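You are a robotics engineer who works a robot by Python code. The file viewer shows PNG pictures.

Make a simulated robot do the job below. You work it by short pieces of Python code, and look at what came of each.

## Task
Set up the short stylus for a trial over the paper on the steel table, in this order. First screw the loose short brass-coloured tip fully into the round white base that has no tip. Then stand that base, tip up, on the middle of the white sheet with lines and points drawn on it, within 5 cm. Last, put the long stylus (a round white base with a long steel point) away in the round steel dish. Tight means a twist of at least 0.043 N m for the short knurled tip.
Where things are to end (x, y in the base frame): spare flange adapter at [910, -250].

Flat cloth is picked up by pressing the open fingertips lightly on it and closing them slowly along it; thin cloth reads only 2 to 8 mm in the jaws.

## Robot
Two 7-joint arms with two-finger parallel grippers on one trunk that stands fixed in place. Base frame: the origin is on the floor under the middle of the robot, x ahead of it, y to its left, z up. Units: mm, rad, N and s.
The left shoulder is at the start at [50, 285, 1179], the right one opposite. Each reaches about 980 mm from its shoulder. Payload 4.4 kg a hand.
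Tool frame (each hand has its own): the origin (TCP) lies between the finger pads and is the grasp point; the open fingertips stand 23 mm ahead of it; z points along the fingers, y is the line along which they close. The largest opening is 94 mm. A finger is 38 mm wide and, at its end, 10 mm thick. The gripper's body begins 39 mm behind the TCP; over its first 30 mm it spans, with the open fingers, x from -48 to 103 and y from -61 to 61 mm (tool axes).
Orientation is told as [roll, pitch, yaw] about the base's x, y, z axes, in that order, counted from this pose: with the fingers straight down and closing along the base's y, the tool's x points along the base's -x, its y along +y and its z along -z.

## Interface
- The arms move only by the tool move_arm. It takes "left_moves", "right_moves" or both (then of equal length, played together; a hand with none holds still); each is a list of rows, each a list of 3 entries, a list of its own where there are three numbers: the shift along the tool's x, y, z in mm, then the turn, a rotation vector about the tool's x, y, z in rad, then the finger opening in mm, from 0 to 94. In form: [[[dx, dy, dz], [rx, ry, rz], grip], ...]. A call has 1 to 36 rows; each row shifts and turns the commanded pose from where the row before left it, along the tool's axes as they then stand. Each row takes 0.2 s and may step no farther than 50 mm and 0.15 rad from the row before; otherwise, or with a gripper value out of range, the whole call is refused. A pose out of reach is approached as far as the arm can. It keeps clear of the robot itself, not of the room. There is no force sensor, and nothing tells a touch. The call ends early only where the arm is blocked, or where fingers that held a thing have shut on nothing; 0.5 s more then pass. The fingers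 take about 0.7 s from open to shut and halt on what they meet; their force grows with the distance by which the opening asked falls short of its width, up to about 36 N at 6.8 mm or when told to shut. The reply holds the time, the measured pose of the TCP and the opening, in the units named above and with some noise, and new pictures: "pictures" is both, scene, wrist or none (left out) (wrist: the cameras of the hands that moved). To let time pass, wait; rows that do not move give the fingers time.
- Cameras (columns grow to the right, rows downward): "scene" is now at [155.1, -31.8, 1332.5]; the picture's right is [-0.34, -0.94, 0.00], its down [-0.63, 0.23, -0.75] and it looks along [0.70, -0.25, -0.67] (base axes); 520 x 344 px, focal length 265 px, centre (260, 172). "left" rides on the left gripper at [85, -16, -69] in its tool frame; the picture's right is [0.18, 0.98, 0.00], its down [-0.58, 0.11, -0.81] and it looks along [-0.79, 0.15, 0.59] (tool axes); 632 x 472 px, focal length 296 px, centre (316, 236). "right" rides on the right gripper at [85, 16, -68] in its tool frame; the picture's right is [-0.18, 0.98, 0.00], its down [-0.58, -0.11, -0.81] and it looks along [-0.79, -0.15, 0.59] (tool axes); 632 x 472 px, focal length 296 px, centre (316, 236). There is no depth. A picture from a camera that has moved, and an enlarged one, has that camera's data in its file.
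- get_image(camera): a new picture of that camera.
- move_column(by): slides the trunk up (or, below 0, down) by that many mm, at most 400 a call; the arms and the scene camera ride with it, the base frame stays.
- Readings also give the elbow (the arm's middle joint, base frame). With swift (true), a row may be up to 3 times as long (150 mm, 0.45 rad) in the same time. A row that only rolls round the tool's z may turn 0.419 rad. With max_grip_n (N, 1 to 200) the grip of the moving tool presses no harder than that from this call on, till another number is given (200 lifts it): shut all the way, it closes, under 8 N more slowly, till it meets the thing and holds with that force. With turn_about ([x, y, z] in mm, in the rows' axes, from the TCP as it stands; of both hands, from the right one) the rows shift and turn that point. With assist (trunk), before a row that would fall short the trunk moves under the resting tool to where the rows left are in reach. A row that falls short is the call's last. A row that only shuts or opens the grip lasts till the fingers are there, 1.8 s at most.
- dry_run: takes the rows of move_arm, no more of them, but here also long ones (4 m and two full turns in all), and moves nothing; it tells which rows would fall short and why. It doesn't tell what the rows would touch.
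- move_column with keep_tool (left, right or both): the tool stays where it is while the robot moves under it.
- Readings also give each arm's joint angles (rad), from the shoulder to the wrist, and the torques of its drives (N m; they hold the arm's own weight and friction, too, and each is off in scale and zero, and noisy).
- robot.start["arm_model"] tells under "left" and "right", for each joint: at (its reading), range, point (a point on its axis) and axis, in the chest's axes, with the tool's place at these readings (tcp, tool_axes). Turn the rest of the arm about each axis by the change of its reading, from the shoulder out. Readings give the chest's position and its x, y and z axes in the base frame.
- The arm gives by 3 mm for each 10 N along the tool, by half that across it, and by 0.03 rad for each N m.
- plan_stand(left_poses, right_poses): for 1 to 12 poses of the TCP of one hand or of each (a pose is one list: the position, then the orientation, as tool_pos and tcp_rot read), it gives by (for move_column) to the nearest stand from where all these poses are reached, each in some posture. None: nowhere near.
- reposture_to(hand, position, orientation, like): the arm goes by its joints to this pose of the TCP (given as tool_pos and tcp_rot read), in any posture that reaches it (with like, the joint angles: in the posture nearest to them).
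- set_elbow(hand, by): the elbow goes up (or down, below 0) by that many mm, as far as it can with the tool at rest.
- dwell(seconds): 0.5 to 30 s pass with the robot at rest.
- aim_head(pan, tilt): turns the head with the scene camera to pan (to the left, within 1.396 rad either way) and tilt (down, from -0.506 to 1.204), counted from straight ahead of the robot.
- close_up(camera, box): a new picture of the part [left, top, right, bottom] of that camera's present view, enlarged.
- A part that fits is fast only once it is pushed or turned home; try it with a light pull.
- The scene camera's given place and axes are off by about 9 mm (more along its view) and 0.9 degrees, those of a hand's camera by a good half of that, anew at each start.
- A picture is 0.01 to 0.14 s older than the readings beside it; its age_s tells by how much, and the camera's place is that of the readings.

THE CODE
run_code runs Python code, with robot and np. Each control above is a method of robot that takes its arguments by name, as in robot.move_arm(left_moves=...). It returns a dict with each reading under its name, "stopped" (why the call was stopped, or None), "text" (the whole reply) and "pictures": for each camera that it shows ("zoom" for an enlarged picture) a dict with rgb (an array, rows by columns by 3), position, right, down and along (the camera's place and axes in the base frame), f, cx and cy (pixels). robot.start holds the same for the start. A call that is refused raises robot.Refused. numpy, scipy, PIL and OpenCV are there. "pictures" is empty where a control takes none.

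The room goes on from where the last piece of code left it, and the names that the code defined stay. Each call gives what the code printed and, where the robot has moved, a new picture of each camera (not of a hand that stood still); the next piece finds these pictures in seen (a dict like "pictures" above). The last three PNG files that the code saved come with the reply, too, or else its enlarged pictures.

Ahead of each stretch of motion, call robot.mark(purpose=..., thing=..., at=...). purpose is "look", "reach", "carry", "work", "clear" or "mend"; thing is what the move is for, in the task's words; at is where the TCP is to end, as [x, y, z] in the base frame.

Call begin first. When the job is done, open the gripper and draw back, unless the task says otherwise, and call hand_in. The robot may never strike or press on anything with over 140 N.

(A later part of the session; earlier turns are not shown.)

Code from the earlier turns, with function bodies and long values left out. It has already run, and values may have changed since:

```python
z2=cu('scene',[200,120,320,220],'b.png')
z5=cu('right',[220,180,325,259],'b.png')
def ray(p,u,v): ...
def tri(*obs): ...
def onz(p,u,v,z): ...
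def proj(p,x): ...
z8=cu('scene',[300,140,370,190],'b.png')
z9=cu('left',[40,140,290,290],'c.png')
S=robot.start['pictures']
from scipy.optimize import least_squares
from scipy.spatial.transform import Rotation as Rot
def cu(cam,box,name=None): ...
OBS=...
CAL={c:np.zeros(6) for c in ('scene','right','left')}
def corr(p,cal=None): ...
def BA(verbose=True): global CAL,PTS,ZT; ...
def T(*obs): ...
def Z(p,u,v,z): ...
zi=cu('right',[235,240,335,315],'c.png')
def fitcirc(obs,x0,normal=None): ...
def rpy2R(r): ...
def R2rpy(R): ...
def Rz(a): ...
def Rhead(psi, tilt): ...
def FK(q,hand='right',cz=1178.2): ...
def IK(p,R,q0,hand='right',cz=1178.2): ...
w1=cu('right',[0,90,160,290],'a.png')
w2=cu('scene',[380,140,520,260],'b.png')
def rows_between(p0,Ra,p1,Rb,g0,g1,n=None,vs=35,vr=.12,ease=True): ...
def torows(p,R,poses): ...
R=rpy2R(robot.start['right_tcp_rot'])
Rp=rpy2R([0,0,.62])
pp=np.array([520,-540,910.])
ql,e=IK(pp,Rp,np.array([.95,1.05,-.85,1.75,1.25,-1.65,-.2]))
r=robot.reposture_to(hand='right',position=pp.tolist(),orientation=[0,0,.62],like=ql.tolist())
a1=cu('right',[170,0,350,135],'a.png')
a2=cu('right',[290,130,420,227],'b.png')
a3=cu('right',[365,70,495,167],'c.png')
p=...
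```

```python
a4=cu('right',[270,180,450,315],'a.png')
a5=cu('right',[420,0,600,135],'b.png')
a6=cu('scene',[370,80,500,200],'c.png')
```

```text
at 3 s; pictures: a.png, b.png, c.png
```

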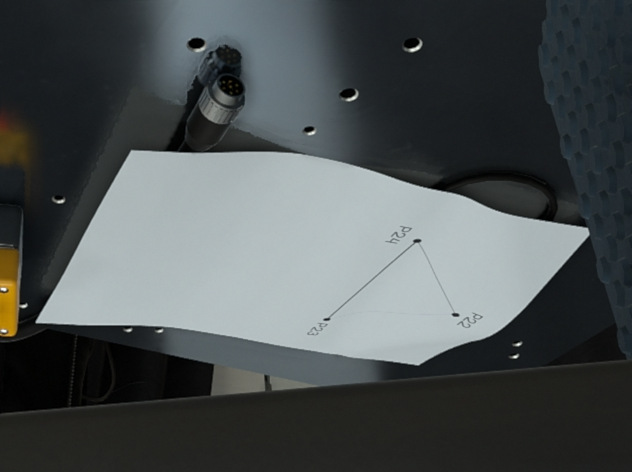

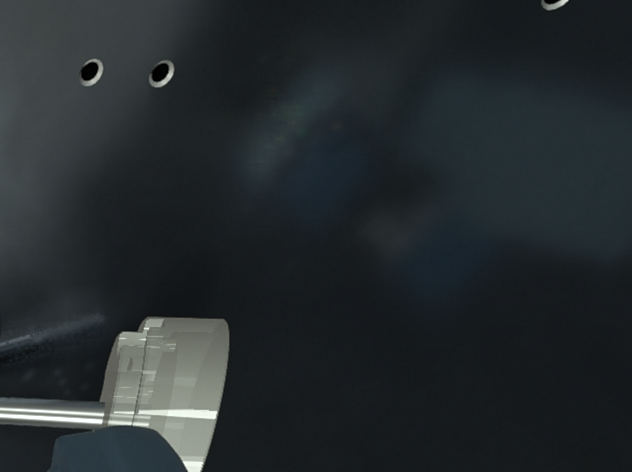

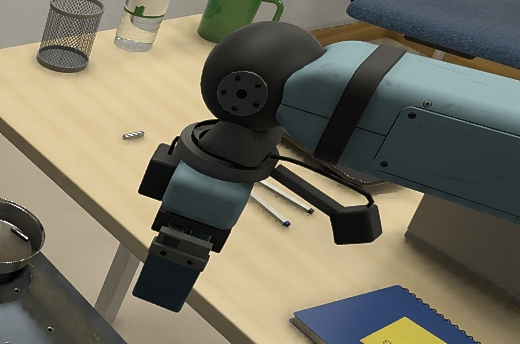

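```python
def add(p,**kw):
    for n,uv in kw.items():
        if n not in OBS: OBS[n]=(0,[])
        OBS[n][1].append((p,)+tuple(uv))
add(a1,h1=(295,376),h2=(322,428),h3=(142,368),ins=(254,42),pt=(293,286))
add(a2,A=(303,121),B=(212,211),C=(174,305),D=(534,212),E=(473,305),F=(386,375),G=(331,425),H=(119,184),I=(150,107),J=(110,98),plug=(222,361),pc=(83,452))
add(a3,lpt=(47,219));add(a4,P23=(326,319));add(a5,h4=(91,72),h5=(161,73))
add(a4,P24=(417,240),P22=(455,314),pfr=(35,322),pfl=(419,365),pnl=(591,228));add(z2,P24=(185,234),pfr=(285,101));add(z9,P22=(507,308),pfl=(563,359),pnl=(541,210))
VIEW={}
def vk(p): return (p['cam'],)+tuple(np.round(p['position'],1))+tuple(np.round(p['along'],4))
def corr(p,cal=None,view=None):
    c=(cal or CAL)[p['cam']]+(VIEW if view is None else view).get(vk(p),0)
    M=np.array([p['right'],p['down'],p['along']]).T
    U,_,Vt=np.linalg.svd(M);M=U@Vt
    M2=M@Rot.from_rotvec(c[3:]).as_matrix()
    q={k:p[k] for k in ('f','cx','cy','cam')}
    q.update(position=p['position']+M@c[:3],right=M2[:,0],down=M2[:,1],along=M2[:,2])
    return q
def BA(verbose=True):
    global CAL,ZT,PTS,VIEW
    names=[n for n in OBS if len(OBS[n][1])>1];cams=['scene','right','left']
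    vs=sorted({vk(o[0]) for n in names for o in OBS[n][1]});N=19+3*len(names)
    x0=np.concatenate([CAL[c] for c in cams]+[[ZT]]+[tri(*[(corr(p),u,v) for p,u,v in OBS[n][1]])[0] for n in names]+[np.zeros(6*len(vs))])
    def res(x,rep=False):
        cal={c:x[6*i:6*i+6] for i,c in enumerate(cams)};r=[]
        view={v:x[N+6*i:N+6*i+6] for i,v in enumerate(vs)}
        for c in cams:
            k=1 if c=='scene' else .55
            r+=list(cal[c][:3]/(k*np.array([5,5,8])))+list(cal[c][3:]/(k*.01))
        for v in vs: r+=list(view[v][:3]/(.7 if v[0]=='scene' else .25))+list(view[v][3:]/.0012)
        cache={}
        for i,n in enumerate(names):
            X=x[19+3*i:22+3*i]
            if OBS[n][0]: r.append((X[2]-x[18])/.1)
            es=[]
            for p,u,v in OBS[n][1]:
                if id(p) not in cache: cache[id(p)]=corr(p,cal,view)
                e=proj(cache[id(p)],X)-[u+.5,v+.5]
                dist=np.linalg.norm(X-p['position'])
                sg=np.sqrt(.7**2+(p['f']*.0003)**2+(p['f']*.12/dist)**2)
                r+=list(e/sg);es.append((e/sg).round(1))
            if rep: print(n,X.round(1),*es)
        return np.array(r)
    s=least_squares(res,x0,x_scale='jac')
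    x=s.x;CAL={c:x[6*i:6*i+6] for i,c in enumerate(cams)};ZT=x[18]
    VIEW={v:x[N+6*i:N+6*i+6] for i,v in enumerate(vs)}
    PTS={n:x[19+3*i:22+3*i] for i,n in enumerate(names)}
    sd=np.sqrt(np.diag(np.linalg.inv(s.jac.T@s.jac)))
    if verbose: res(x,True)
    i=names.index('ins')
    print(CAL,ZT,'sd right',sd[6:12],'zt',sd[18],'ins',PTS['ins'],sd[19+3*i:22+3*i],'cost',s.cost,len(s.fun)-len(x))
BA()
robot.mark(purpose='reach',thing='short brass-coloured tip',at=[635,-550,639])
r=robot.move_column(by=-150);print(r['text'])
```

```text
A [ 677.8 -405.8  617.8] [-0.3 -0.1] [-0.3 -0.1] [ 0.4 -0.2] [-0.3  0.2]
B [ 721.9 -414.2  617.8] [ 0.1 -0.4] [-0.1  0.3] [-0.6 -0.4] [0.6 0.2]
C [ 766.4 -406.3  617.8] [-0.1 -0.3] [-0.3  0.4] [ 0.  -0.3] [ 0.4 -0. ]
D [ 678.2 -317.2  617.8] [-0.4 -0.3] [-0.3 -0.3] [0.4 0.2] [-0.1  0.1]
E [ 722.6 -309.4  617.8] [-0.2  0.4] [ 0.2 -0.3] [-0.8  0.7] [0.5 0.3]
F [ 766.6 -317.5  617.8] [-0.2  0.1] [0.3 0.2] [-0.4  0. ] [-0.1 -0.6]
G [ 800.7 -320.6  617.8] [-0.7 -0.6] [-0.5 -0.3] [-0.3  0.1] [0.4 0. ]
H [ 724.1 -447.   617.8] [0.6 0.5] [0.6 0.4] [-1.3 -0.6] [0.3 0.1]
I [ 692.6 -451.2  617.8] [0.6 0. ] [0.7 0. ] [-0.3 -0.1]
J [ 694.5 -463.8  617.8] [-0.3  0.8] [0.4 0.5] [-0.5 -0.3]
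h1 [ 665.  -560.3  617.8] [1.1 0. ] [1.1 0.5] [-0.2 -0.2]
h2 [ 681.5 -545.2  617.8] [-0.3  0. ] [0.5 0.4] [-0.4 -0.7]
h3 [ 685.4 -612.1  617.8] [-0.   0.6] [-0.4  0.3] [0.1 0.3]
h4 [ 488.6 -405.1  617.8] [-0.1 -0.8] [ 0.3 -0.9] [-0.3 -0. ]
h5 [ 480.1 -385.7  617.8] [-0.2 -1. ] [-1.  -1.2] [0.4 0.5]
k1 [ 420.3 -161.6  617.8] [ 0.1 -0.5] [ 0.1 -0.2]
k2 [ 432.9 -661.   617.8] [-0.5 -2. ] [-0.  -0.6]
ins [ 558.  -596.6  649.2] [1.  0.3] [ 0.6 -0.2] [-0.2  0.3]
pt [ 630.9 -569.8  621.7] [0.1 0.2] [0.5 0.3] [-0.3 -0.3]
lpt [ 608.1 -412.6  619.1] [-0.8  0.2] [-0.5  0.6] [ 0.2 -0.5]
plug [ 775.8 -382.8  628.5] [0.6 1.3] [ 0.3 -0.5] [-0.4  0. ] [-0.1  1.3]
pc [ 830.3 -413.7  640.3] [-0.1 -1. ] [-0.1 -0.2] [ 0.2 -0.3] [ 0. -0.]
P23 [ 972.6 -202.5  619.8] [-0.6  0.2] [-0.4  0. ] [-0.  -0.1]
P24 [ 860.1 -207.   622.5] [-0.1  0.1] [0.  0.2]
P22 [ 909.2 -142.5  634.7] [ 0. -0.] [-0.  0.]
pfr [1040.5 -394.3  631.4] [ 0.1 -0.1] [ 0.  -0.3]
pfl [1006.1  -98.   618.5] [ 0.1 -0.4] [-0.   0.4]
pnl [ 803.3 -119.8  624.3] [-0.   0.1] [ 0.  -0.1]
{'scene': array([ -0.896, -10.719,   8.137,   0.001,   0.006,  -0.007]), 'right': array([-0.088, -1.295, -0.479, -0.006,  0.005,  0.007]), 'left': array([-4.462, -1.59 , -2.181, -0.002, -0.004, -0.003])} 617.7794457107651 sd right [2.286 2.108 2.578 0.002 0.003 0.002] zt 2.9548756714052566 ins [ 557.99  -596.577  649.201] [1.888 2.874 2.844] cost 28.220198737897793 106
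t: 5.2
left_tool_pos: [506.3, -62.3, 740.1]
left_tcp_rot: [-0.001, 0.0, -0.001]
left_gripper_width: 93.7
left_joint angles: [0.803, 0.016, -1.004, 1.642, 0.744, -2.011, 1.197]
left_joint torques: [20.89, -5.36, 6.02, 7.29, 0.26, 0.04, -0.1]
left_elbow: [359.5, 277.0, 744.6]
right_tool_pos: [521.2, -539.5, 761.6]
right_tcp_rot: [-0.001, 0.003, 0.617]
right_gripper_width: 93.9
right_joint angles: [0.763, 1.297, -0.876, 1.787, 1.356, -1.527, -0.194]
right_joint torques: [15.75, 12.98, 11.27, 1.94, -0.08, 0.01, -0.07]
right_elbow: [148.9, -683.2, 948.6]
trunk travel left (down, up): [-109.0, 455.0]
chest position: [1.2, 0.4, 1029.2]
chest axes: [[1.0, 0.0, 0.0], [0.0, 1.0, -0.0001], [0.0, 0.0001, 1.0]]
head pan, tilt: [-0.347, 0.728]
at 5 s; pictures: scene, right, left
```

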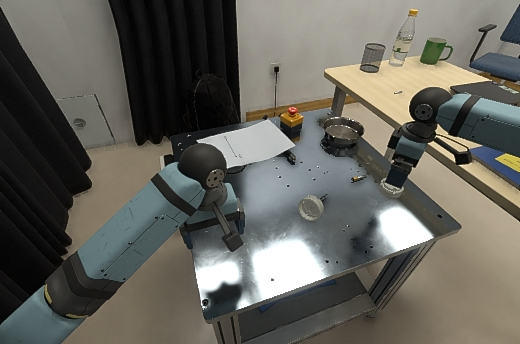

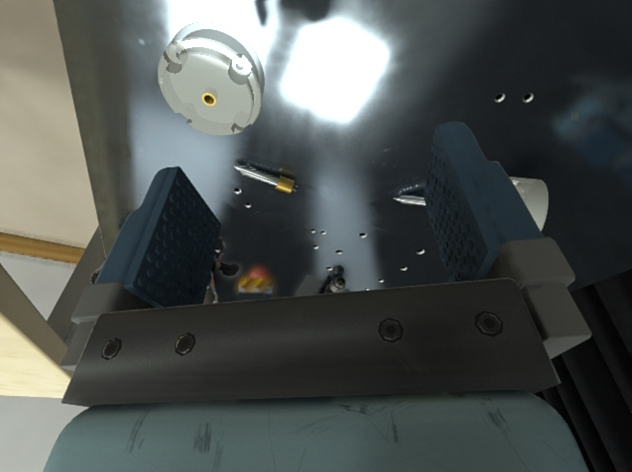

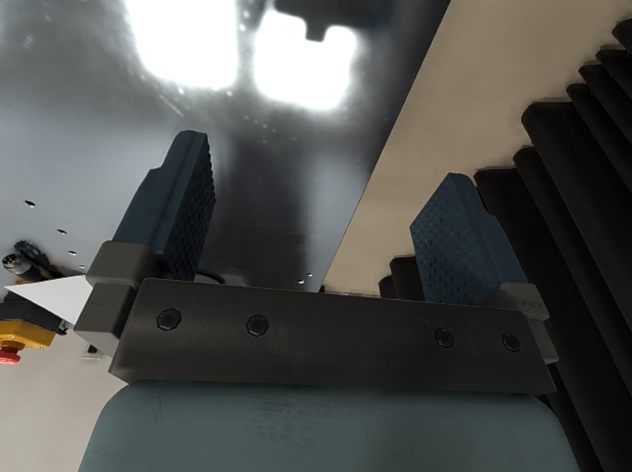

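```python
b1=cu('right',[150,15,310,135],'a.png')
b2=cu('right',[220,145,380,265],'b.png')
b3=cu('scene',[265,140,395,226],'c.png')
for p in (b1,b2,seen['right'],b3,seen['scene']): print(p['position'],p['along'],p['right'])
Rr=rpy2R(r['right_tcp_rot']);print(Rr.T@(b1['position']-r['right_tool_pos']),Rr.T@b1['along'],Rr.T@b1['right'])
Rr=rpy2R(robot.start['right_tcp_rot']);print(Rr.T@(S['right']['position']-robot.start['right_tool_pos']),Rr.T@S['right']['along'],Rr.T@S['right']['right'])
Rr=rpy2R([0.001, 0.003, 0.619]);print(Rr.T@(a1['position']-[520.6, -540.0, 909.7]),Rr.T@a1['along'],Rr.T@a1['right'])
def pred(**ps):
  for nm,p in ps.items():
    o=[]
    for n in PTS:
        uv=proj(corr(p),PTS[n])
        if 0<uv[0]<p['rgb'].shape[1] and 0<uv[1]<p['rgb'].shape[0]: o.append((n,int(uv[0]),int(uv[1])))
    print(nm,o)
pred(b1=b1,b2=b2,b3=b3)
```

```text
[ 440.2 -575.5  830.9] [ 0.732  0.335 -0.593] [-0.416  0.909 -0.001]
[ 440.2 -575.5  830.9] [ 0.732  0.335 -0.593] [-0.416  0.909 -0.001]
[ 440.2 -575.5  830.9] [ 0.732  0.335 -0.593] [-0.416  0.909 -0.001]
[ 155.1  -31.8 1183. ] [ 0.702 -0.255 -0.665] [-0.341 -0.94   0.   ]
[ 155.1  -31.8 1183. ] [ 0.702 -0.255 -0.665] [-0.341 -0.94   0.   ]
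[ 87.102  17.435 -69.056] [-0.793 -0.15   0.591] [-0.186  0.982 -0.001]
[ 85.585  14.854 -68.585] [-0.793 -0.149  0.591] [-0.183  0.983  0.001]
[ 86.575  15.678 -68.825] [-0.791 -0.152  0.592] [-0.186  0.983  0.004]
b1 [('ins', 221, 325)]
b2 [('A', 554, 349), ('B', 462, 415), ('H', 370, 396), ('I', 400, 339), ('J', 359, 332), ('h1', 59, 175), ('h2', 102, 231), ('pt', 47, 77)]
b3 [('A', 195, 157), ('B', 178, 120), ('C', 145, 89), ('D', 91, 183), ('E', 59, 148), ('F', 47, 112), ('G', 35, 86), ('H', 212, 110), ('I', 236, 133), ('J', 249, 128), ('h1', 371, 124), ('h2', 344, 116), ('h3', 409, 95), ('h4', 333, 343), ('ins', 512, 173), ('pt', 409, 145), ('lpt', 249, 215), ('plug', 116, 78), ('pc', 122, 23)]
at 5 s; pictures: a.png, b.png, c.png
```

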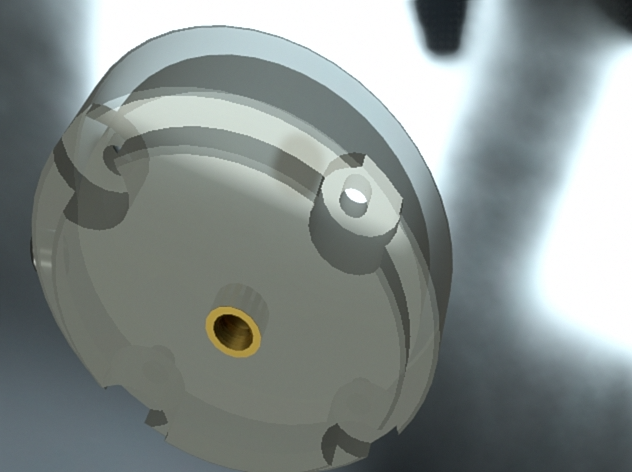

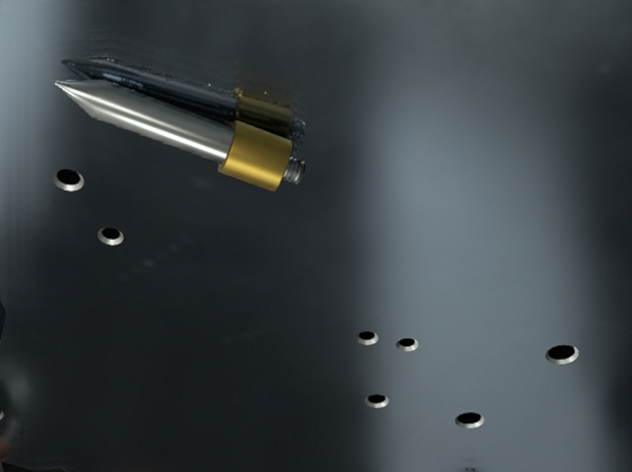

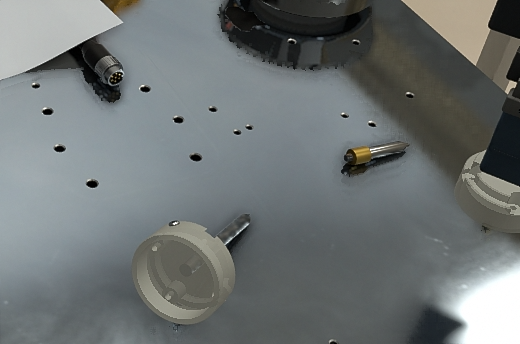

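```python
b4=cu('right',[460,60,565,139],'a.png')
b5=cu('scene',[310,105,380,160],'b.png')
b6=cu('scene',[380,85,520,225],'c.png')
```

```text
at 5 s; pictures: a.png, b.png, c.png
```

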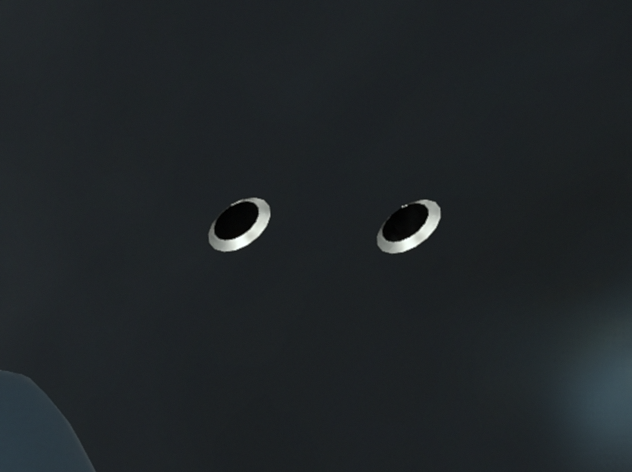

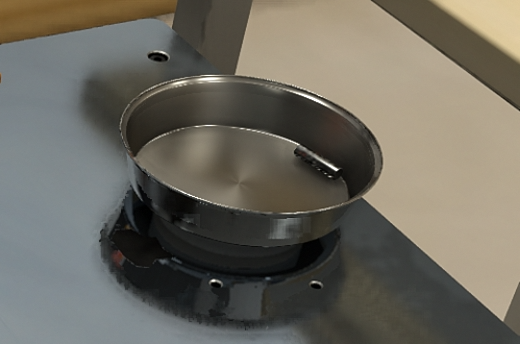

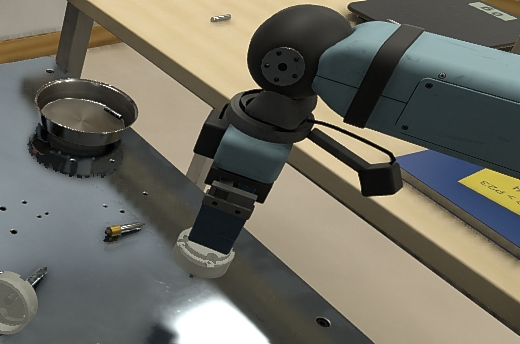

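```python
add(b1,ins=(233,331.5))
add(b2,A=(562,354),B=(469,420),H=(377,401),I=(407,344),J=(367,338),h1=(69,180),h2=(110,236),pt=(55,83))
add(b3,A=(196,157),B=(178,119.5),C=(145,89),D=(92,183),E=(59,148),F=(47,111),G=(35,85.5),H=(212.5,109),I=(237,132),J=(249,127),h1=(372,123.5),h2=(344.5,115),h3=(410,95),pt=(410,144),lpt=(250,214),plug=(116,77),pc=(123,22))
add(b4,h4=(239.5,224.5),h5=(408.5,226))
import inspect
def BA(verbose=True):
    global CAL,ZT,PTS,VIEW
    VIEW={}
    names=[n for n in OBS if len(OBS[n][1])>1];cams=['scene','right','left']
    x0=np.concatenate([CAL[c] for c in cams]+[[ZT]]+[tri(*[(corr(p),u,v) for p,u,v in OBS[n][1]])[0] for n in names])
    def res(x,rep=False):
        cal={c:x[6*i:6*i+6] for i,c in enumerate(cams)};r=[]
        for c in cams:
            k=1 if c=='scene' else .55
            r+=list(cal[c][:3]/(k*np.array([5,5,8])))+list(cal[c][3:]/(k*.01))
        cache={}
        for i,n in enumerate(names):
            X=x[19+3*i:22+3*i]
            if OBS[n][0]: r.append((X[2]-x[18])/.1)
            es=[]
            for p,u,v in OBS[n][1]:
                if id(p) not in cache: cache[id(p)]=corr(p,cal)
                e=proj(cache[id(p)],X)-[u+.5,v+.5]
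                dist=np.linalg.norm(X-p['position'])
                sg=np.sqrt(.6**2+(p['f']*.0002)**2+(p['f']*.08/dist)**2)
                r+=list(e/sg);es.append((e/sg).round(1))
            if rep: print(n,X.round(1),*es)
        return np.array(r)
    s=least_squares(res,x0,x_scale='jac',loss='soft_l1',f_scale=2)
    x=s.x;CAL={c:x[6*i:6*i+6] for i,c in enumerate(cams)};ZT=x[18]
    PTS={n:x[19+3*i:22+3*i] for i,n in enumerate(names)}
    sd=np.sqrt(np.diag(np.linalg.inv(s.jac.T@s.jac)))
    if verbose: res(x,True)
    i=names.index('ins')
    print(CAL,ZT,'sd right',sd[6:12],'zt',sd[18],'ins',PTS['ins'],sd[19+3*i:22+3*i],'cost',s.cost,len(s.fun)-len(x))
BA()
print('collar',T((b2,255,157),(a1,425,348),(z5,484,302)),'thread end',T((b2,301,173),(a1,455,362),(z5,521,300)))
print('screw on wood',T((b6,220,17),(a6,133,135)),'note corner',T((b6,458,180),(w2,360,168),(w1,170,406)))
for z in (700,720,740): print(z,Z(b6,170,54,z),Z(b6,440,238,z),Z(w2,215,117,z),Z(w2,300,207,z),Z(w1,0,100,z),Z(w1,270,332,z))
print('dish',T((z8,254,173),(zi,310,298),(b5,239,184)))
CM=np.array([85.4,16,-68.5]);al=np.array([-.793,-.1486,.591]);al/=np.linalg.norm(al);ri=np.array([-.1486,.793,0]);ri/=np.linalg.norm(ri)
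CR=np.array([ri,np.cross(al,ri),al]).T
def toolpose(p=None):
    if p is None: p=robot.get_image(camera='right')['pictures']['right']
    M=np.array([p['right'],p['down'],p['along']]).T;U,_,Vt=np.linalg.svd(M);R=U@Vt@CR.T
    return p['position']-R@CM,R
p,R=toolpose();print(p,R2rpy(R));p,R=toolpose(a1);print(p,R2rpy(R));p,R=toolpose(z5);print(p,R2rpy(R))
```

```text
A [ 678.1 -403.9  622. ] [ 0.3 -0.2] [-0.7  0.2] [ 0.6 -1.7] [0.9 0.6] [-1.  0.] [-0.6 -0.4]
B [ 721.4 -412.3  622. ] [ 0.6 -0.6] [-0.   0.1] [-1.1 -2.5] [1.9 1.3] [-0.4  0.5] [ 0.6 -0.5]
C [ 765.1 -404.5  622. ] [ 0.3 -0.6] [-0.3  0.1] [-1.1 -3.3] [1.1 1.6] [-0.2 -1.2]
D [ 679.3 -316.4  622.1] [-0.3 -0.4] [-0.4  0.3] [ 0.  -2.9] [-0.3  0.4] [-0.8  0. ]
E [ 723.  -308.8  622.1] [-0.3  0.3] [0.5 0. ] [-2.4 -3. ] [0.2 1. ] [-0.1 -0.3]
F [ 766.1 -316.8  622.1] [-0.4 -0. ] [0.9 0.1] [-2.3 -4.7] [-0.2  0.2] [-0.3  0. ]
G [ 799.5 -320.   622.1] [-1.2 -0.8] [-0.2 -0.7] [-2.6 -5.2] [0.5 1.2] [-0.7 -0.4]
H [ 723.2 -444.6  622. ] [1.4 0.7] [ 0.7 -0.2] [-2.  -2.4] [2. 1.] [-1.1  1.3] [ 0.6 -0.3]
I [ 692.2 -448.9  622. ] [ 1.9 -0.2] [ 0.3 -0.8] [0.7 0. ] [-0.5  1.4] [ 0.3 -0.2]
J [ 694.  -461.2  622. ] [0.4 0.9] [ 0.3 -0.1] [ 0.9 -0. ] [-1.  1.] [ 0.8 -0.2]
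h1 [ 663.9 -555.5  622. ] [1.9 0.8] [2.1 1.6] [ 2.8 -1.7] [-2.4  1.8] [0.4 0.5]
h2 [ 680.2 -541.   622. ] [0.6 0.6] [0.6 1. ] [ 1.5 -2. ] [-1.1  2.4] [0.5 0.3]
h3 [ 683.8 -606.5  622. ] [0.1 0.9] [-0.9  3. ] [ 1.  -0.4] [-0.4 -0.4]
h4 [ 492.6 -402.6  622.1] [-0.4 -1.7] [3.9 1.4] [1.2 2.1] [-0.9 -4.3]
h5 [ 484.2 -383.4  622.1] [-0.5 -1.7] [2.7 0.7] [2.2 2.4] [-1.3 -4.8]
k1 [ 425.8 -161.7  622. ] [0.7 0.9] [0.3 0.8]
k2 [ 434.4 -653.3  622. ] [-1. -1.] [-0.2 -0.3]
ins [ 560.5 -591.8  651.4] [-1.7 -0.1] [4.6 4.2] [ 1.7 -0.5] [-2.2 -1.4]
pt [ 631.2 -565.3  625.2] [-0.3  0.3] [1.2 2.2] [ 0.8 -2. ] [-1.3 -0. ] [-1.2  0.6]
lpt [ 610.  -410.7  622.9] [-0.4 -0.5] [0.1 0.9] [ 0.  -0.9] [-0.4  0.8]
plug [ 774.7 -381.4  632.9] [1.  0.7] [0.1 0.2] [-1.4 -2.3] [0.5 4.7] [-0.3  0.1]
pc [ 827.8 -412.   644.3] [ 0.2 -1.5] [-0.5 -0.7] [-1.3 -3.8] [0.6 3. ] [-1. -0.]
P23 [ 967.8 -204.2  624.9] [-0.7  0.3] [-0.5 -0.5] [-0.1  0.5]
P24 [ 857.8 -208.2  627.5] [-0.1  0.3] [0.1 0.5]
P22 [ 906.1 -144.8  639.9] [-0.  0.] [ 0. -0.]
pfr [1033.3 -393.2  634.2] [-0.2  0.4] [-0.   0.8]
pfl [1000.4 -101.6  624.6] [ 0.1 -0.5] [-0.   0.5]
pnl [ 802.2 -121.8  630.1] [ 0. -0.] [-0.  0.]
{'scene': array([ -2.821, -20.145,  19.084,  -0.007,   0.01 ,  -0.002]), 'right': array([-3.17 ,  0.166,  6.254, -0.007,  0.015,  0.018]), 'left': array([-6.415,  3.397,  1.769,  0.   , -0.008,  0.003])} 622.0287332929602 sd right [1.472 2.11  2.258 0.001 0.003 0.003] zt 2.553099965353738 ins [ 560.478 -591.848  651.428] [2.077 0.797 2.611] cost 186.98371023128047 162
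collar (array([ 631.5, -518.3,  628.6]), [0.3, 0.4, 0.7]) thread end (array([ 631.8, -506.7,  629.2]), [0.4, 0.3, 0.3])
screw on wood (array([ 864.1, -832.5,  756.2]), [0.5, 0.5]) note corner (array([ 465.3, -784.3,  761. ]), [1.9, 0.9, 2.2])
700 [ 876.8 -772.4  700. ] [ 444.1 -781.2  700. ] [ 616.1 -771.8  700. ] [ 475.1 -753.5  700. ] [ 316.6 -753.   700. ] [ 482.  -759.9  700. ]
720 [ 848.2 -742.1  720. ] [ 433.3 -750.6  720. ] [ 602.5 -748.7  720. ] [ 465.9 -731.   720. ] [ 307.5 -727.4  720. ] [ 460.3 -733.9  720. ]
740 [ 819.6 -711.9  740. ] [ 422.5 -720.   740. ] [ 588.8 -725.6  740. ] [ 456.7 -708.4  740. ] [ 298.4 -701.9  740. ] [ 438.6 -707.8  740. ]
dish (array([ 844.4, -609.7,  634.5]), [0.8, 0.3, 0.6])
[ 519.051 -539.44   762.172] [-0.     0.003  0.615]
[ 519.919 -541.362  909.909] [-0.002  0.005  0.617]
[ 277.943 -429.17   898.024] [-0.    -0.     0.002]
at 5 s; pictures: none, as the robot has not moved
```

```python
print(S['left']['position'],S['left']['along'].tolist(),S['left']['right'].tolist())
for i in range(5):
    r=robot.dwell(seconds=.5)
    pl=robot.get_image(camera='left')['pictures']['left'];pr=robot.get_image(camera='right')['pictures']['right']
    print(r['right_tool_pos'],r['right_tcp_rot'],r['right_joint torques'],r['chest position'])
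    print('   ',pl['position'],pl['along'].tolist(),pr['position'],pr['along'].tolist(),pr['right'].tolist())
```

```text
[421.8 -78.4 958.8] [0.7924, 0.1479, -0.5917] [-0.184, 0.983, -0.0008]
[520.0, -539.0, 760.0] [-0.002, 0.003, 0.617] [15.87, 13.44, 11.86, 2.56, 0.06, -0.14, -0.1] [1.2, 0.4, 1029.2]
    [421.2 -79.4 807.5] [0.7915, 0.148, -0.593] [ 441.6 -576.6  829.4] [0.7303, 0.3364, -0.5947] [-0.4191, 0.9079, -0.0011]
[519.9, -539.0, 760.0] [-0.002, 0.003, 0.617] [16.05, 13.39, 11.6, 2.62, 0.05, -0.08, -0.11] [1.2, 0.4, 1029.2]
    [421.2 -79.4 807.4] [0.7915, 0.148, -0.593] [ 441.6 -576.5  829.4] [0.7303, 0.3364, -0.5947] [-0.4191, 0.9079, -0.001]
[520.0, -539.0, 759.9] [-0.002, 0.001, 0.616] [16.08, 13.47, 11.57, 2.78, -0.01, -0.09, -0.11] [1.2, 0.4, 1029.2]
    [421.2 -79.4 807.4] [0.7915, 0.148, -0.5929] [ 441.6 -576.5  829.3] [0.7303, 0.3364, -0.5946] [-0.4191, 0.9079, -0.0011]
[520.0, -539.0, 759.9] [-0.002, 0.004, 0.618] [15.91, 13.78, 11.43, 2.76, 0.06, -0.15, -0.04] [1.2, 0.4, 1029.2]
    [421.2 -79.4 807.4] [0.7915, 0.148, -0.5929] [ 441.6 -576.5  829.3] [0.7303, 0.3364, -0.5946] [-0.4191, 0.9079, -0.001]
[520.0, -539.0, 759.9] [-0.003, 0.002, 0.616] [16.88, 13.38, 11.11, 3.02, 0.04, -0.07, -0.08] [1.2, 0.4, 1029.2]
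    [421.4 -77.7 809.4] [0.792, 0.1476, -0.5924] [ 441.6 -576.5  829.3] [0.7303, 0.3364, -0.5946] [-0.4191, 0.9079, -0.0011]
at 8 s; pictures: scene
```

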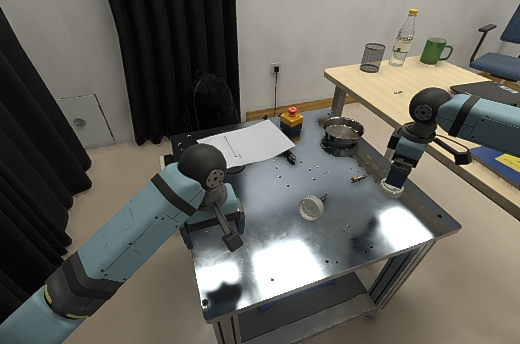

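```python
c1=cu('right',[150,15,310,135],'a.png')
c2=cu('right',[220,145,380,265],'b.png')
import cv2
def shift(a,b):
    g=lambda p:np.float32(p['rgb'].mean(2))
    return cv2.phaseCorrelate(g(a),g(b),cv2.createHanningWindow(a['rgb'].shape[1::-1],cv2.CV_32F))
print(shift(b1,c1),shift(b2,c2))
EXTRA={}  # view -> extra measurements of the nominal camera position (value, sd)
EXTRA[vk(b1)]=[(c1['position'],.8),(np.array([521.2,-539.5,761.6])+rpy2R([-.001,.003,.617])@CM,.8),(np.array([520,-539,760])+rpy2R([-.001,.003,.617])@CM,.8),(np.array([520,-540,760.5])+rpy2R([-.001,.003,.617])@CM,.8)]
EXTRA[vk(a1)]=[(np.array([520.6,-540,909.7])+rpy2R([-.001,.003,.617])@CM,.8),(np.array([520,-540,910])+rpy2R([-.001,.003,.617])@CM,.8)]
EXTRA[vk(z5)]=[(np.array([278.1,-428,897.9])+rpy2R([0,0,.0015])@CM,.8)]
def BA(verbose=True):
    global CAL,ZT,PTS,VIEW
    names=[n for n in OBS if len(OBS[n][1])>1];cams=['scene','right','left']
    vs=sorted({vk(o[0]) for n in names for o in OBS[n][1]});N=19+3*len(names)
    rep_p={vk(o[0]):o[0] for n in names for o in OBS[n][1]}
    x0=np.concatenate([CAL[c] for c in cams]+[[ZT]]+[tri(*[(corr(p),u,v) for p,u,v in OBS[n][1]])[0] for n in names]+[VIEW.get(v,np.zeros(6)) for v in vs])
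    def res(x,rep=False):
        cal={c:x[6*i:6*i+6] for i,c in enumerate(cams)};r=[]
        view={v:x[N+6*i:N+6*i+6] for i,v in enumerate(vs)}
        for c in cams:
            k=1 if c=='scene' else .55
            r+=list(cal[c][:3]/(k*np.array([5,5,8])))+list(cal[c][3:]/(k*.01))
        for v in vs:
            r+=list(view[v][:3]/(.3 if v[0]=='scene' else .8))+list(view[v][3:]/(.0003 if v[0]=='scene' else .0015))
            p=rep_p[v]
            for m,sd in EXTRA.get(v,[]): r+=list((p['position']+np.array([p['right'],p['down'],p['along']]).T@view[v][:3]-m)/sd)
        cache={}
        for i,n in enumerate(names):
            X=x[19+3*i:22+3*i]
            if OBS[n][0]: r.append((X[2]-x[18])/.1)
            es=[]
            for p,u,v in OBS[n][1]:
                if id(p) not in cache: cache[id(p)]=corr(p,cal,view)
                e=proj(cache[id(p)],X)-[u+.5,v+.5]
                dist=np.linalg.norm(X-p['position'])
                sg=np.sqrt(.6**2+(p['f']*.0002)**2+(p['f']*.08/dist)**2)
                r+=list(e/sg);es.append((e/sg).round(1))
            if rep: print(n,X.round(1),*es)
        return np.array(r)
    s=least_squares(res,x0,x_scale='jac')
    x=s.x;CAL={c:x[6*i:6*i+6] for i,c in enumerate(cams)};ZT=x[18]
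    VIEW={v:x[N+6*i:N+6*i+6] for i,v in enumerate(vs)}
    PTS={n:x[19+3*i:22+3*i] for i,n in enumerate(names)}
    sd=np.sqrt(np.diag(np.linalg.inv(s.jac.T@s.jac)))
    if verbose:
        res(x,True)
        for v in VIEW: print(v[0],np.array(v[1:4]),VIEW[v])
    i=names.index('ins')
    print(CAL,ZT,'sd right',sd[6:12],'zt',sd[18],'ins',PTS['ins'],sd[19+3*i:22+3*i],'cost',s.cost,len(s.fun)-len(x))
BA()
print('collar',T((b2,255,157),(a1,425,348),(z5,484,302)),'thread end',T((b2,301,173),(a1,455,362),(z5,521,300)))
print('screw on wood',T((b6,220,17),(a6,133,135)),'note corner',T((b6,458,180),(w2,360,168),(w1,170,406)))
for z in (720,740,750): print(z,Z(b6,170,54,z),Z(b6,440,238,z),Z(w2,215,117,z),Z(w2,300,207,z),Z(w1,0,100,z),Z(w1,270,332,z))
print('dish',T((z8,254,173),(zi,310,298),(b5,239,184)))
```

```text
((-0.6621353350305981, 3.4020128193737946), 0.9894173338015875) ((0.1698832131850736, 3.5075101158284383), 0.8617078453302384)
A [ 676.  -402.6  620. ] [-0.4  0. ] [-0.5 -0.3] [ 0.6 -0.4] [-0.2  0. ] [-0.2  0.4] [-0.7 -0.3]
B [ 720. -411.  620.] [ 0.  -0.5] [-0.   0.4] [-0.7 -0.5] [0.7 0.3] [ 0.3 -0.2] [ 0.7 -0.4]
C [ 764.2 -403.   620. ] [-0.1 -0.4] [-0.4  0.4] [ 0.1 -0.6] [ 0.5 -0.1] [ 0.1 -0.9]
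D [ 676.4 -314.5  620. ] [-0.5 -0.3] [-0.4 -0.4] [0.6 0.2] [-0.3 -0.1] [-0.2 -0.2]
E [ 720.5 -306.7  620. ] [-0.4  0.5] [ 0.4 -0.3] [-0.8  0.9] [0.5 0.2] [ 0.7 -0.3]
F [ 764.4 -314.7  620. ] [-0.4  0. ] [0.6 0.3] [-0.3 -0.1] [-0.3 -0.9] [0.5 0.2]
G [ 798.2 -317.8  620. ] [-1.1 -0.8] [-0.5 -0.4] [-0.2 -0. ] [ 0.3 -0.1] [ 0.2 -0.1]
H [ 722.2 -443.6  620. ] [0.6 0.6] [0.8 0.5] [-1.5 -0.8] [0.7 0.2] [-0.3 -0.2] [ 0.4 -0.2]
I [ 690.8 -447.9  620. ] [ 1. -0.] [ 0.7 -0. ] [-0.6 -0.3] [0.4 0.5] [-0.1 -0.1]
J [ 692.8 -460.3  620. ] [-0.5  1. ] [0.6 0.6] [-0.4 -0.3] [-0.1 -0.2] [ 0.4 -0.1]
h1 [ 663.4 -556.1  620. ] [1.3 0.2] [1.8 0.4] [ 0.6 -0.3] [-1.1  0.1] [-0.   0.3]
h2 [ 679.9 -541.3  620. ] [-0.2 -0. ] [0.5 0.4] [-0.4 -1. ] [0.1 0.4] [0.  0.1]
h3 [ 683.8 -607.8  620. ] [0.2 0.7] [-0.6  0.3] [0.3 0.2] [-0.5 -0.3]
h4 [ 488.  -402.1  620. ] [-0.2 -0.9] [ 0.4 -0.7] [-0.2  0.4] [-0.  -0.4]
h5 [ 479.5 -382.9  620. ] [-0.3 -1.1] [-1.3 -1.2] [0.5 0.7] [-0.  -0.1]
k1 [ 419.8 -160.3  620. ] [ 0.3 -0.4] [ 0.2 -0. ]
k2 [ 432.7 -656.5  620. ] [-0.6 -2.2] [-0.1 -0.6]
ins [ 557.3 -592.6  650.9] [1.2 0.5] [ 0.4 -0.3] [-0.4  0.5] [0.1 0. ]
pt [ 629.7 -565.9  623.8] [ 0.3 -0. ] [0.1 0.6] [-1.  -0.4] [ 0.7 -0.1] [-0.8  0.2]
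lpt [ 606.8 -409.5  621.3] [-1.   0.2] [-0.8  1.2] [ 0.3 -0.6] [-0.4  0.7]
plug [ 773.5 -379.7  630.7] [0.7 1.4] [ 0.3 -0.4] [-0.4  0.1] [-0.2  1.8] [0.2 1. ]
pc [ 827.7 -410.3  642.5] [-0.  -1.4] [-0.5 -0.2] [ 0.2 -0.4] [-0.1  0.1] [-0.7  0.6]
P23 [ 968.8 -200.2  622.3] [-0.8  0.1] [-0.5 -0.1] [ 0. -0.]
P24 [ 857.  -204.8  624.9] [-0.1  0.1] [0.  0.2]
P22 [ 905.8 -140.5  637. ] [ 0. -0.] [-0.  0.]
pfr [1036.5 -390.8  633.6] [ 0.1 -0.2] [ 0.  -0.4]
pfl [1002.   -96.2  621. ] [ 0.1 -0.4] [-0.   0.5]
pnl [ 800.4 -118.1  626.8] [-0.   0.1] [ 0.  -0.1]
left [421.8 -78.4 958.8] [-0.275 -0.147 -0.093 -0.    -0.    -0.   ]
right [ 192.5 -413.3  966.5] [ 0.593 -0.496  0.121  0.001 -0.001  0.001]
right [ 440.2 -575.5  830.9] [-0.848 -0.543  1.269 -0.    -0.    -0.001]
right [ 441.2 -577.4  978.8] [ 0.862  0.661  0.707 -0.001  0.002  0.001]
scene [ 155.1  -31.8 1183. ] [-0.086  0.03   0.092 -0.    -0.     0.   ]
scene [ 155.1  -31.8 1332.5] [ 0.081 -0.067 -0.078  0.     0.    -0.   ]
{'scene': array([ -1.34 , -10.428,  10.074,   0.001,   0.005,  -0.007]), 'right': array([ 2.068, -0.924, -0.148, -0.006,  0.006,  0.006]), 'left': array([-3.249, -1.739, -2.807, -0.003, -0.003, -0.003])} 619.9721119070715 sd right [1.611 1.952 2.249 0.001 0.003 0.002] zt 2.372367428641228 ins [ 557.335 -592.631  650.94 ] [1.925 1.704 2.371] cost 52.0457333442907 183
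collar (array([ 629.4, -518.1,  627.4]), [0.1, 0.3, 0.4]) thread end (array([ 629.6, -506.3,  627.9]), [0.1, 0.1, 0.1])
screw on wood (array([ 863. , -829.9,  760. ]), [0.5, 0.5]) note corner (array([ 460.4, -781.1,  765.4]), [0.6, 0.4, 0.4])
720 [ 851.2 -744.3  720. ] [ 430.  -751.7  720. ] [ 601.2 -750.   720. ] [ 463.2 -732.   720. ] [ 304.2 -732.7  720. ] [ 460.7 -738.8  720. ]
740 [ 821.8 -713.8  740. ] [ 418.7 -720.8  740. ] [ 587.2 -726.7  740. ] [ 453.6 -709.3  740. ] [ 295.1 -706.4  740. ] [ 438.8 -712.1  740. ]
750 [ 807.1 -698.5  750. ] [ 413.1 -705.4  750. ] [ 580.1 -715.1  750. ] [ 448.8 -697.9  750. ] [ 290.5 -693.3  750. ] [ 427.8 -698.7  750. ]
dish (array([ 847.3, -611.2,  632.4]), [0.8, 0.1, 0.7])
at 8 s; pictures: a.png, b.png
```

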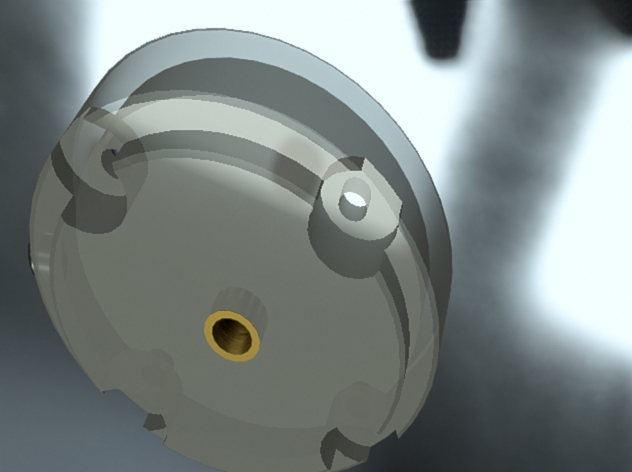

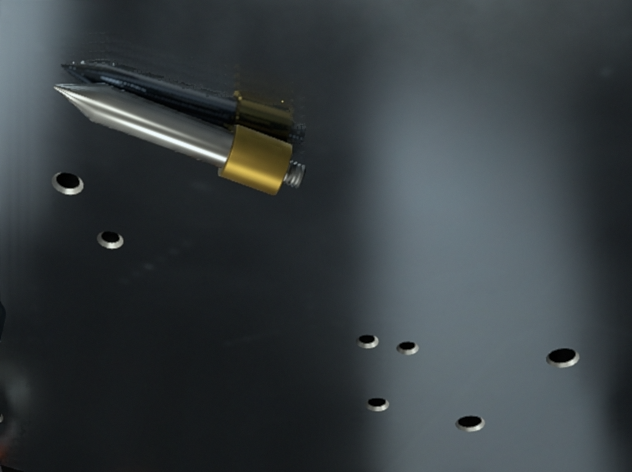

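```python
g1=cu('scene',[375,80,485,200],'a.png')
g2=cu('scene',[315,55,425,135],'b.png')
g3=cu('scene',[430,135,520,230],'c.png')
full=dict(a1);full.update(f=295.6,cx=316,cy=236)
for z in (730,756): print(z,[Z(full,u,v,z) for u,v in ((67,0),(111,230),(55,0),(103,245))])
```

```text
730 [array([ 572. , -697.4,  730. ]), array([ 853.1, -692.5,  730. ]), array([ 575.3, -704.7,  730. ]), array([ 899.6, -706.3,  730. ])]
756 [array([ 558.2, -684.5,  756. ]), array([ 809.8, -680.1,  756. ]), array([ 561.2, -691.1,  756. ]), array([ 851.5, -692.5,  756. ])]
at 8 s; pictures: a.png, b.png, c.png
```

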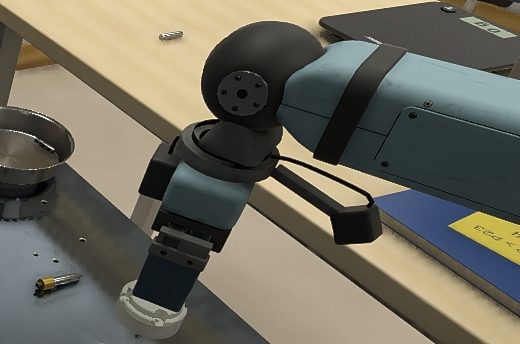

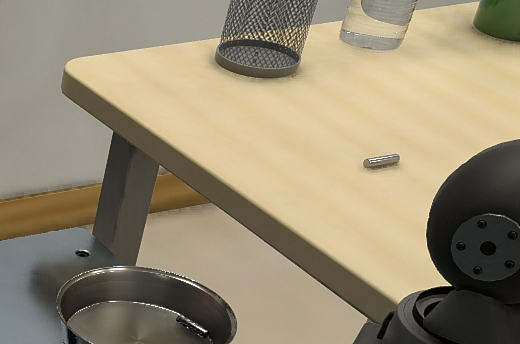

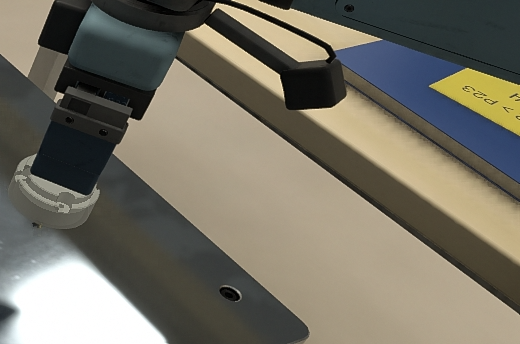

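```python
print('lower edge',Z(g3,250,115,727),Z(g3,500,300,727),Z(g2,300,270,727),'upper',Z(g3,500,258,755),Z(g2,300,237,755))
pt_=np.array([520,-539.6,760.]);Rt=rpy2R([-.001,.003,.617])
def intool(p,u,v,pt,Rt,ax,val):
    o,d=ray(corr(p),u+.5,v+.5);o=Rt.T@(o-pt);d=Rt.T@d
    return (o+d*(val-o[ax])/d[ax]).round(1)
for nm,u,v,y in [('box top',160,141,-20),('box',152,160,20),('box low',139,190,20),('ring l',180,140,0),('ring r',279,160,0),('ball l',201,80,0),('ball top',265,20,0),('cam',383,232,30),('cam',375,243,30),('cam',335,243,30),('cam',380,207,10),('finger',133,296,57),('finger',179,313,57),('body',153,228,45),('body',222,251,45)]:
    print(nm,intool(g1,u,v,pt_,Rt,1,y))
from scipy.interpolate import PchipInterpolator
CMD=dict(p=np.array([520,-540,760.]),R=rpy2R([0,0,.62]),g=94.)
def path(wps,vs=30,vr=.12):
    # flowing path through way points (p,R,g)
    P=[CMD['p']]+[np.array(w[0],float) for w in wps];Rs=[CMD['R']]+[w[1] for w in wps];G=[CMD['g']]+[w[2] for w in wps]
    rv=[Rot.from_matrix(Rs[i].T@Rs[i+1]).as_rotvec() for i in range(len(wps))]
    d=[max(np.linalg.norm(P[i+1]-P[i])/(wps[i][3] if len(wps[i])>3 else vs),np.linalg.norm(rv[i])/vr,.5) for i in range(len(wps))]
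    t=np.r_[0,np.cumsum(d)];n=int(np.ceil(t[-1]-1e-6));f=PchipInterpolator(t,np.array(P));out=[]
    for s in np.arange(1,n+1)/n*t[-1]:
        i=min(np.searchsorted(t,s,side='right')-1,len(wps)-1);a=(s-t[i])/d[i]
        out.append((f(s),Rs[i]@Rot.from_rotvec(rv[i]*a).as_matrix(),G[i+1]))
    return out
def play(poses,dry=False,quiet=False,**kw):
    rows=torows(CMD['p'],CMD['R'],poses)
    if dry: print(len(rows),robot.dry_run(right_moves=rows)['text']);return
    r=robot.move_arm(right_moves=rows,**kw)
    CMD.update(p=np.array(poses[-1][0]),R=poses[-1][1],g=poses[-1][2])
    if not quiet or r['stopped']:
        print('stopped',r['stopped'],'t',r['t'],'cmd',CMD['p'].round(1),'read',r['right_tool_pos'],'rot err',Rot.from_matrix(rpy2R(r['right_tcp_rot'])@CMD['R'].T).as_rotvec(),'grip',r['right_gripper_width'])
        print('  q',r['right_joint angles'],'tq',r['right_joint torques'],'elbow',r['right_elbow'],'chest',r['chest position'])
    if r['stopped']: print(r['text'])
    return r
Rpick=Rhead(90,4)@Rz(np.pi)   # camera toward -y, leaning 4 deg like the tip
print(Rpick)
ps=path([([612,-548,705],Rpick,34),([629.6,-548,668],Rpick,34,20)])
play(ps,dry=True)
print([ (p+R@np.array([103,16,-60])).round() for p,R,g in ps])
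```

```text
lower edge [ 506.  -689.4  727. ] [ 323.6 -689.3  727. ] [ 776.2 -689.6  727. ] upper [ 336.1 -681.3  755. ] [ 780.3 -682.4  755. ]
box top [-47.6 -20.  -79.3]
box [-45.1  20.  -83.2]
box low [-45.8  20.  -53.3]
ring l [-32.7   0.  -96.1]
ring r [  36.     0.  -103.7]
ball l [ -35.5    0.  -148.2]
ball top [ -12.4    0.  -201.3]
cam [112.3  30.  -89.5]
cam [112.1  30.  -79.3]
cam [ 91.4  30.  -69.3]
cam [106.   10.  -96.2]
finger [-16.7  57.   23.3]
finger [20.3 57.  22.3]
body [-23.8  45.  -39.6]
body [ 27.9  45.  -40.7]
[[ 0.    -1.     0.   ]
 [-0.998 -0.     0.07 ]
 [-0.07  -0.    -0.998]]
10 every row is in reach
[array([ 447., -600.,  818.]), array([ 467., -612.,  814.]), array([ 488., -623.,  808.]), array([ 509., -632.,  800.]), array([ 531., -640.,  790.]), array([ 553., -647.,  780.]), array([ 575., -652.,  769.]), array([ 596., -655.,  757.]), array([ 605., -655.,  741.]), array([ 614., -655.,  721.])]
at 8 s; pictures: scene
```

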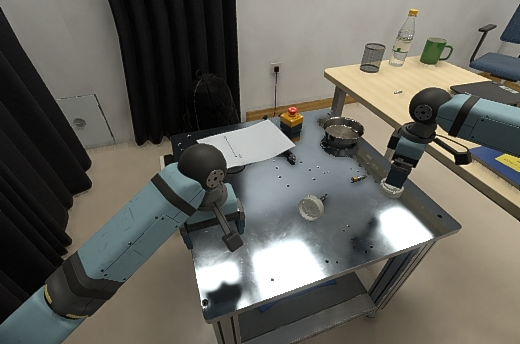

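```python
robot.mark(purpose='reach',thing='short brass-coloured tip',at=[630,-548,645])
r=play(ps)
def reg(p,r,sdc=.8):
    EXTRA[vk(p)]=[(np.array(r['right_tool_pos'])+toolpose(p)[1]@CM,.8)]+([(CMD['p']+toolpose(p)[1]@CM,sdc)] if sdc else [])
d1=cu('right',[230,90,410,225],'a.png');reg(d1,r)
d2=cu('scene',[325,150,405,203],'b.png')
d3=cu('right',[330,90,632,316],'c.png')
print(toolpose(d1)[0]);pred(d1=d1,d2=d2,d3=d3)
```

```text
stopped None t 10.2 cmd [ 629.6 -548.   668. ] read [629.4, -548.8, 667.0] rot err [ 0.003  0.001 -0.004] grip 33.4
  q [0.84, 0.997, -0.939, 1.321, 1.283, -1.456, -1.354] tq [21.87, 11.56, 10.75, 4.95, 0.01, 0.11, -0.08] elbow [236.9, -630.1, 878.8] chest [1.0, 0.5, 1029.2]
[ 628.982 -549.877  666.677]
d1 [('h1', 5, 185), ('pt', 238, 95)]
d2 [('J', 15, 142), ('h1', 214, 136), ('h2', 170, 122), ('h3', 276, 90), ('ins', 443, 215), ('pt', 275, 170), ('lpt', 16, 284)]
d3 [('h4', 391, 347), ('h5', 395, 367), ('lpt', 80, 373)]
at 10 s; pictures: scene, right, a.png, b.png, c.png
```

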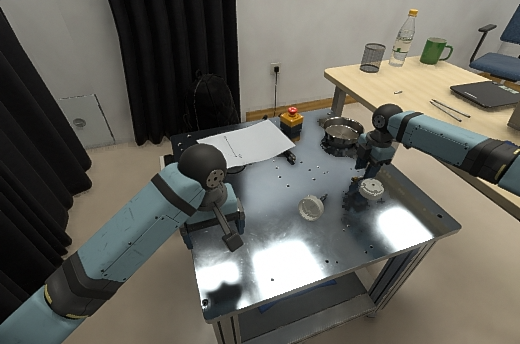

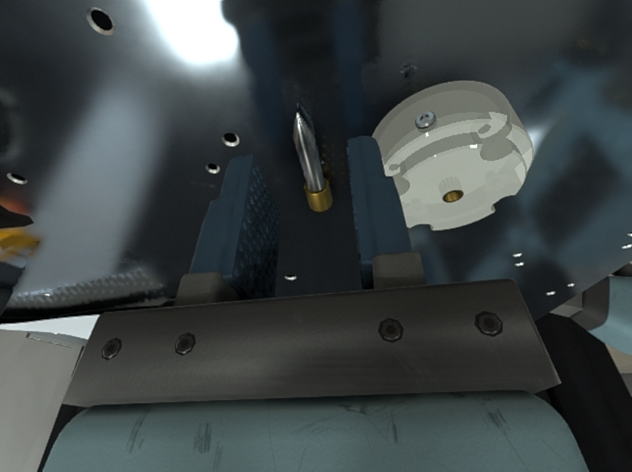

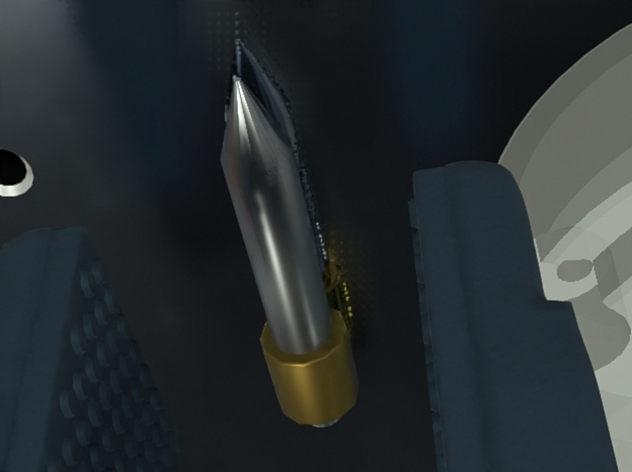

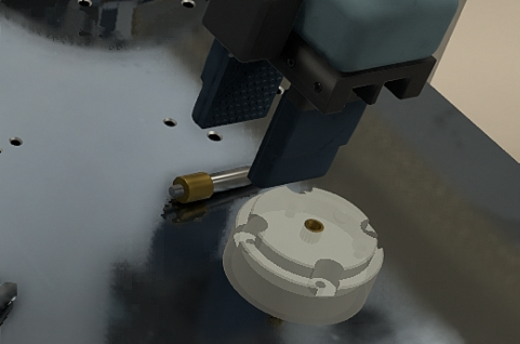

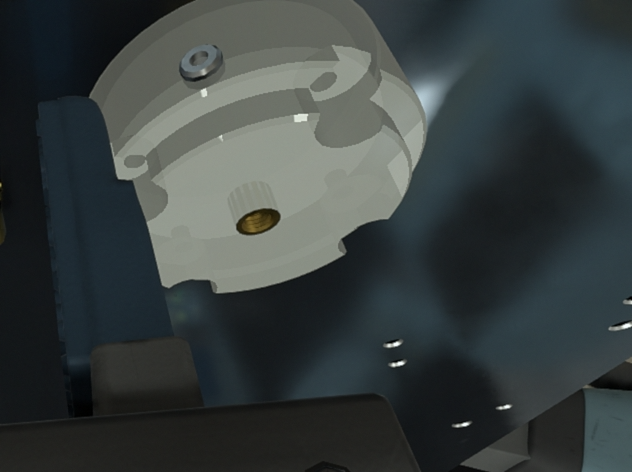

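```python
print('insert now',T((d2,314,226),(d3,258,221)),Z(d2,314,226,651))
d4=cu('right',[70,0,260,190],'a.png')
d5=cu('scene',[345,165,399,205],'b.png')
d6=cu('scene',[190,95,450,267],'c.png')
pred(d4=d4,d6=d6)
print([(p.round(),g) for p,R,g in ps])
```

```text
insert now (array([ 570.7, -534.2,  650.1]), [0.6, 0.6]) [ 570.6 -533.2  651. ]
d4 [('h1', 480, 355), ('h2', 435, 425), ('h3', 162, 69)]
d6 [('A', 247, 168), ('B', 239, 149), ('C', 222, 134), ('D', 196, 181), ('E', 179, 164), ('F', 173, 145), ('G', 167, 133), ('H', 256, 144), ('I', 268, 156), ('J', 274, 153), ('h1', 336, 152), ('h2', 322, 147), ('h3', 354, 137), ('h4', 317, 261), ('h5', 308, 270), ('k2', 500, 242), ('ins', 406, 176), ('pt', 354, 162), ('lpt', 275, 197), ('plug', 208, 129), ('pc', 211, 101), ('P23', 73, 89), ('P24', 92, 123), ('P22', 48, 109), ('pfr', 157, 49), ('pfl', 13, 91), ('pnl', 49, 155)]
[(array([ 534., -542.,  759.]), 34), (array([ 547., -543.,  755.]), 34), (array([ 559., -545.,  750.]), 34), (array([ 571., -546.,  743.]), 34), (array([ 582., -547.,  735.]), 34), (array([ 593., -547.,  725.]), 34), (array([ 603., -548.,  715.]), 34), (array([ 612., -548.,  704.]), 34), (array([ 621., -548.,  688.]), 34), (array([ 630., -548.,  668.]), 34)]
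at 10 s; pictures: a.png, b.png, c.png
```

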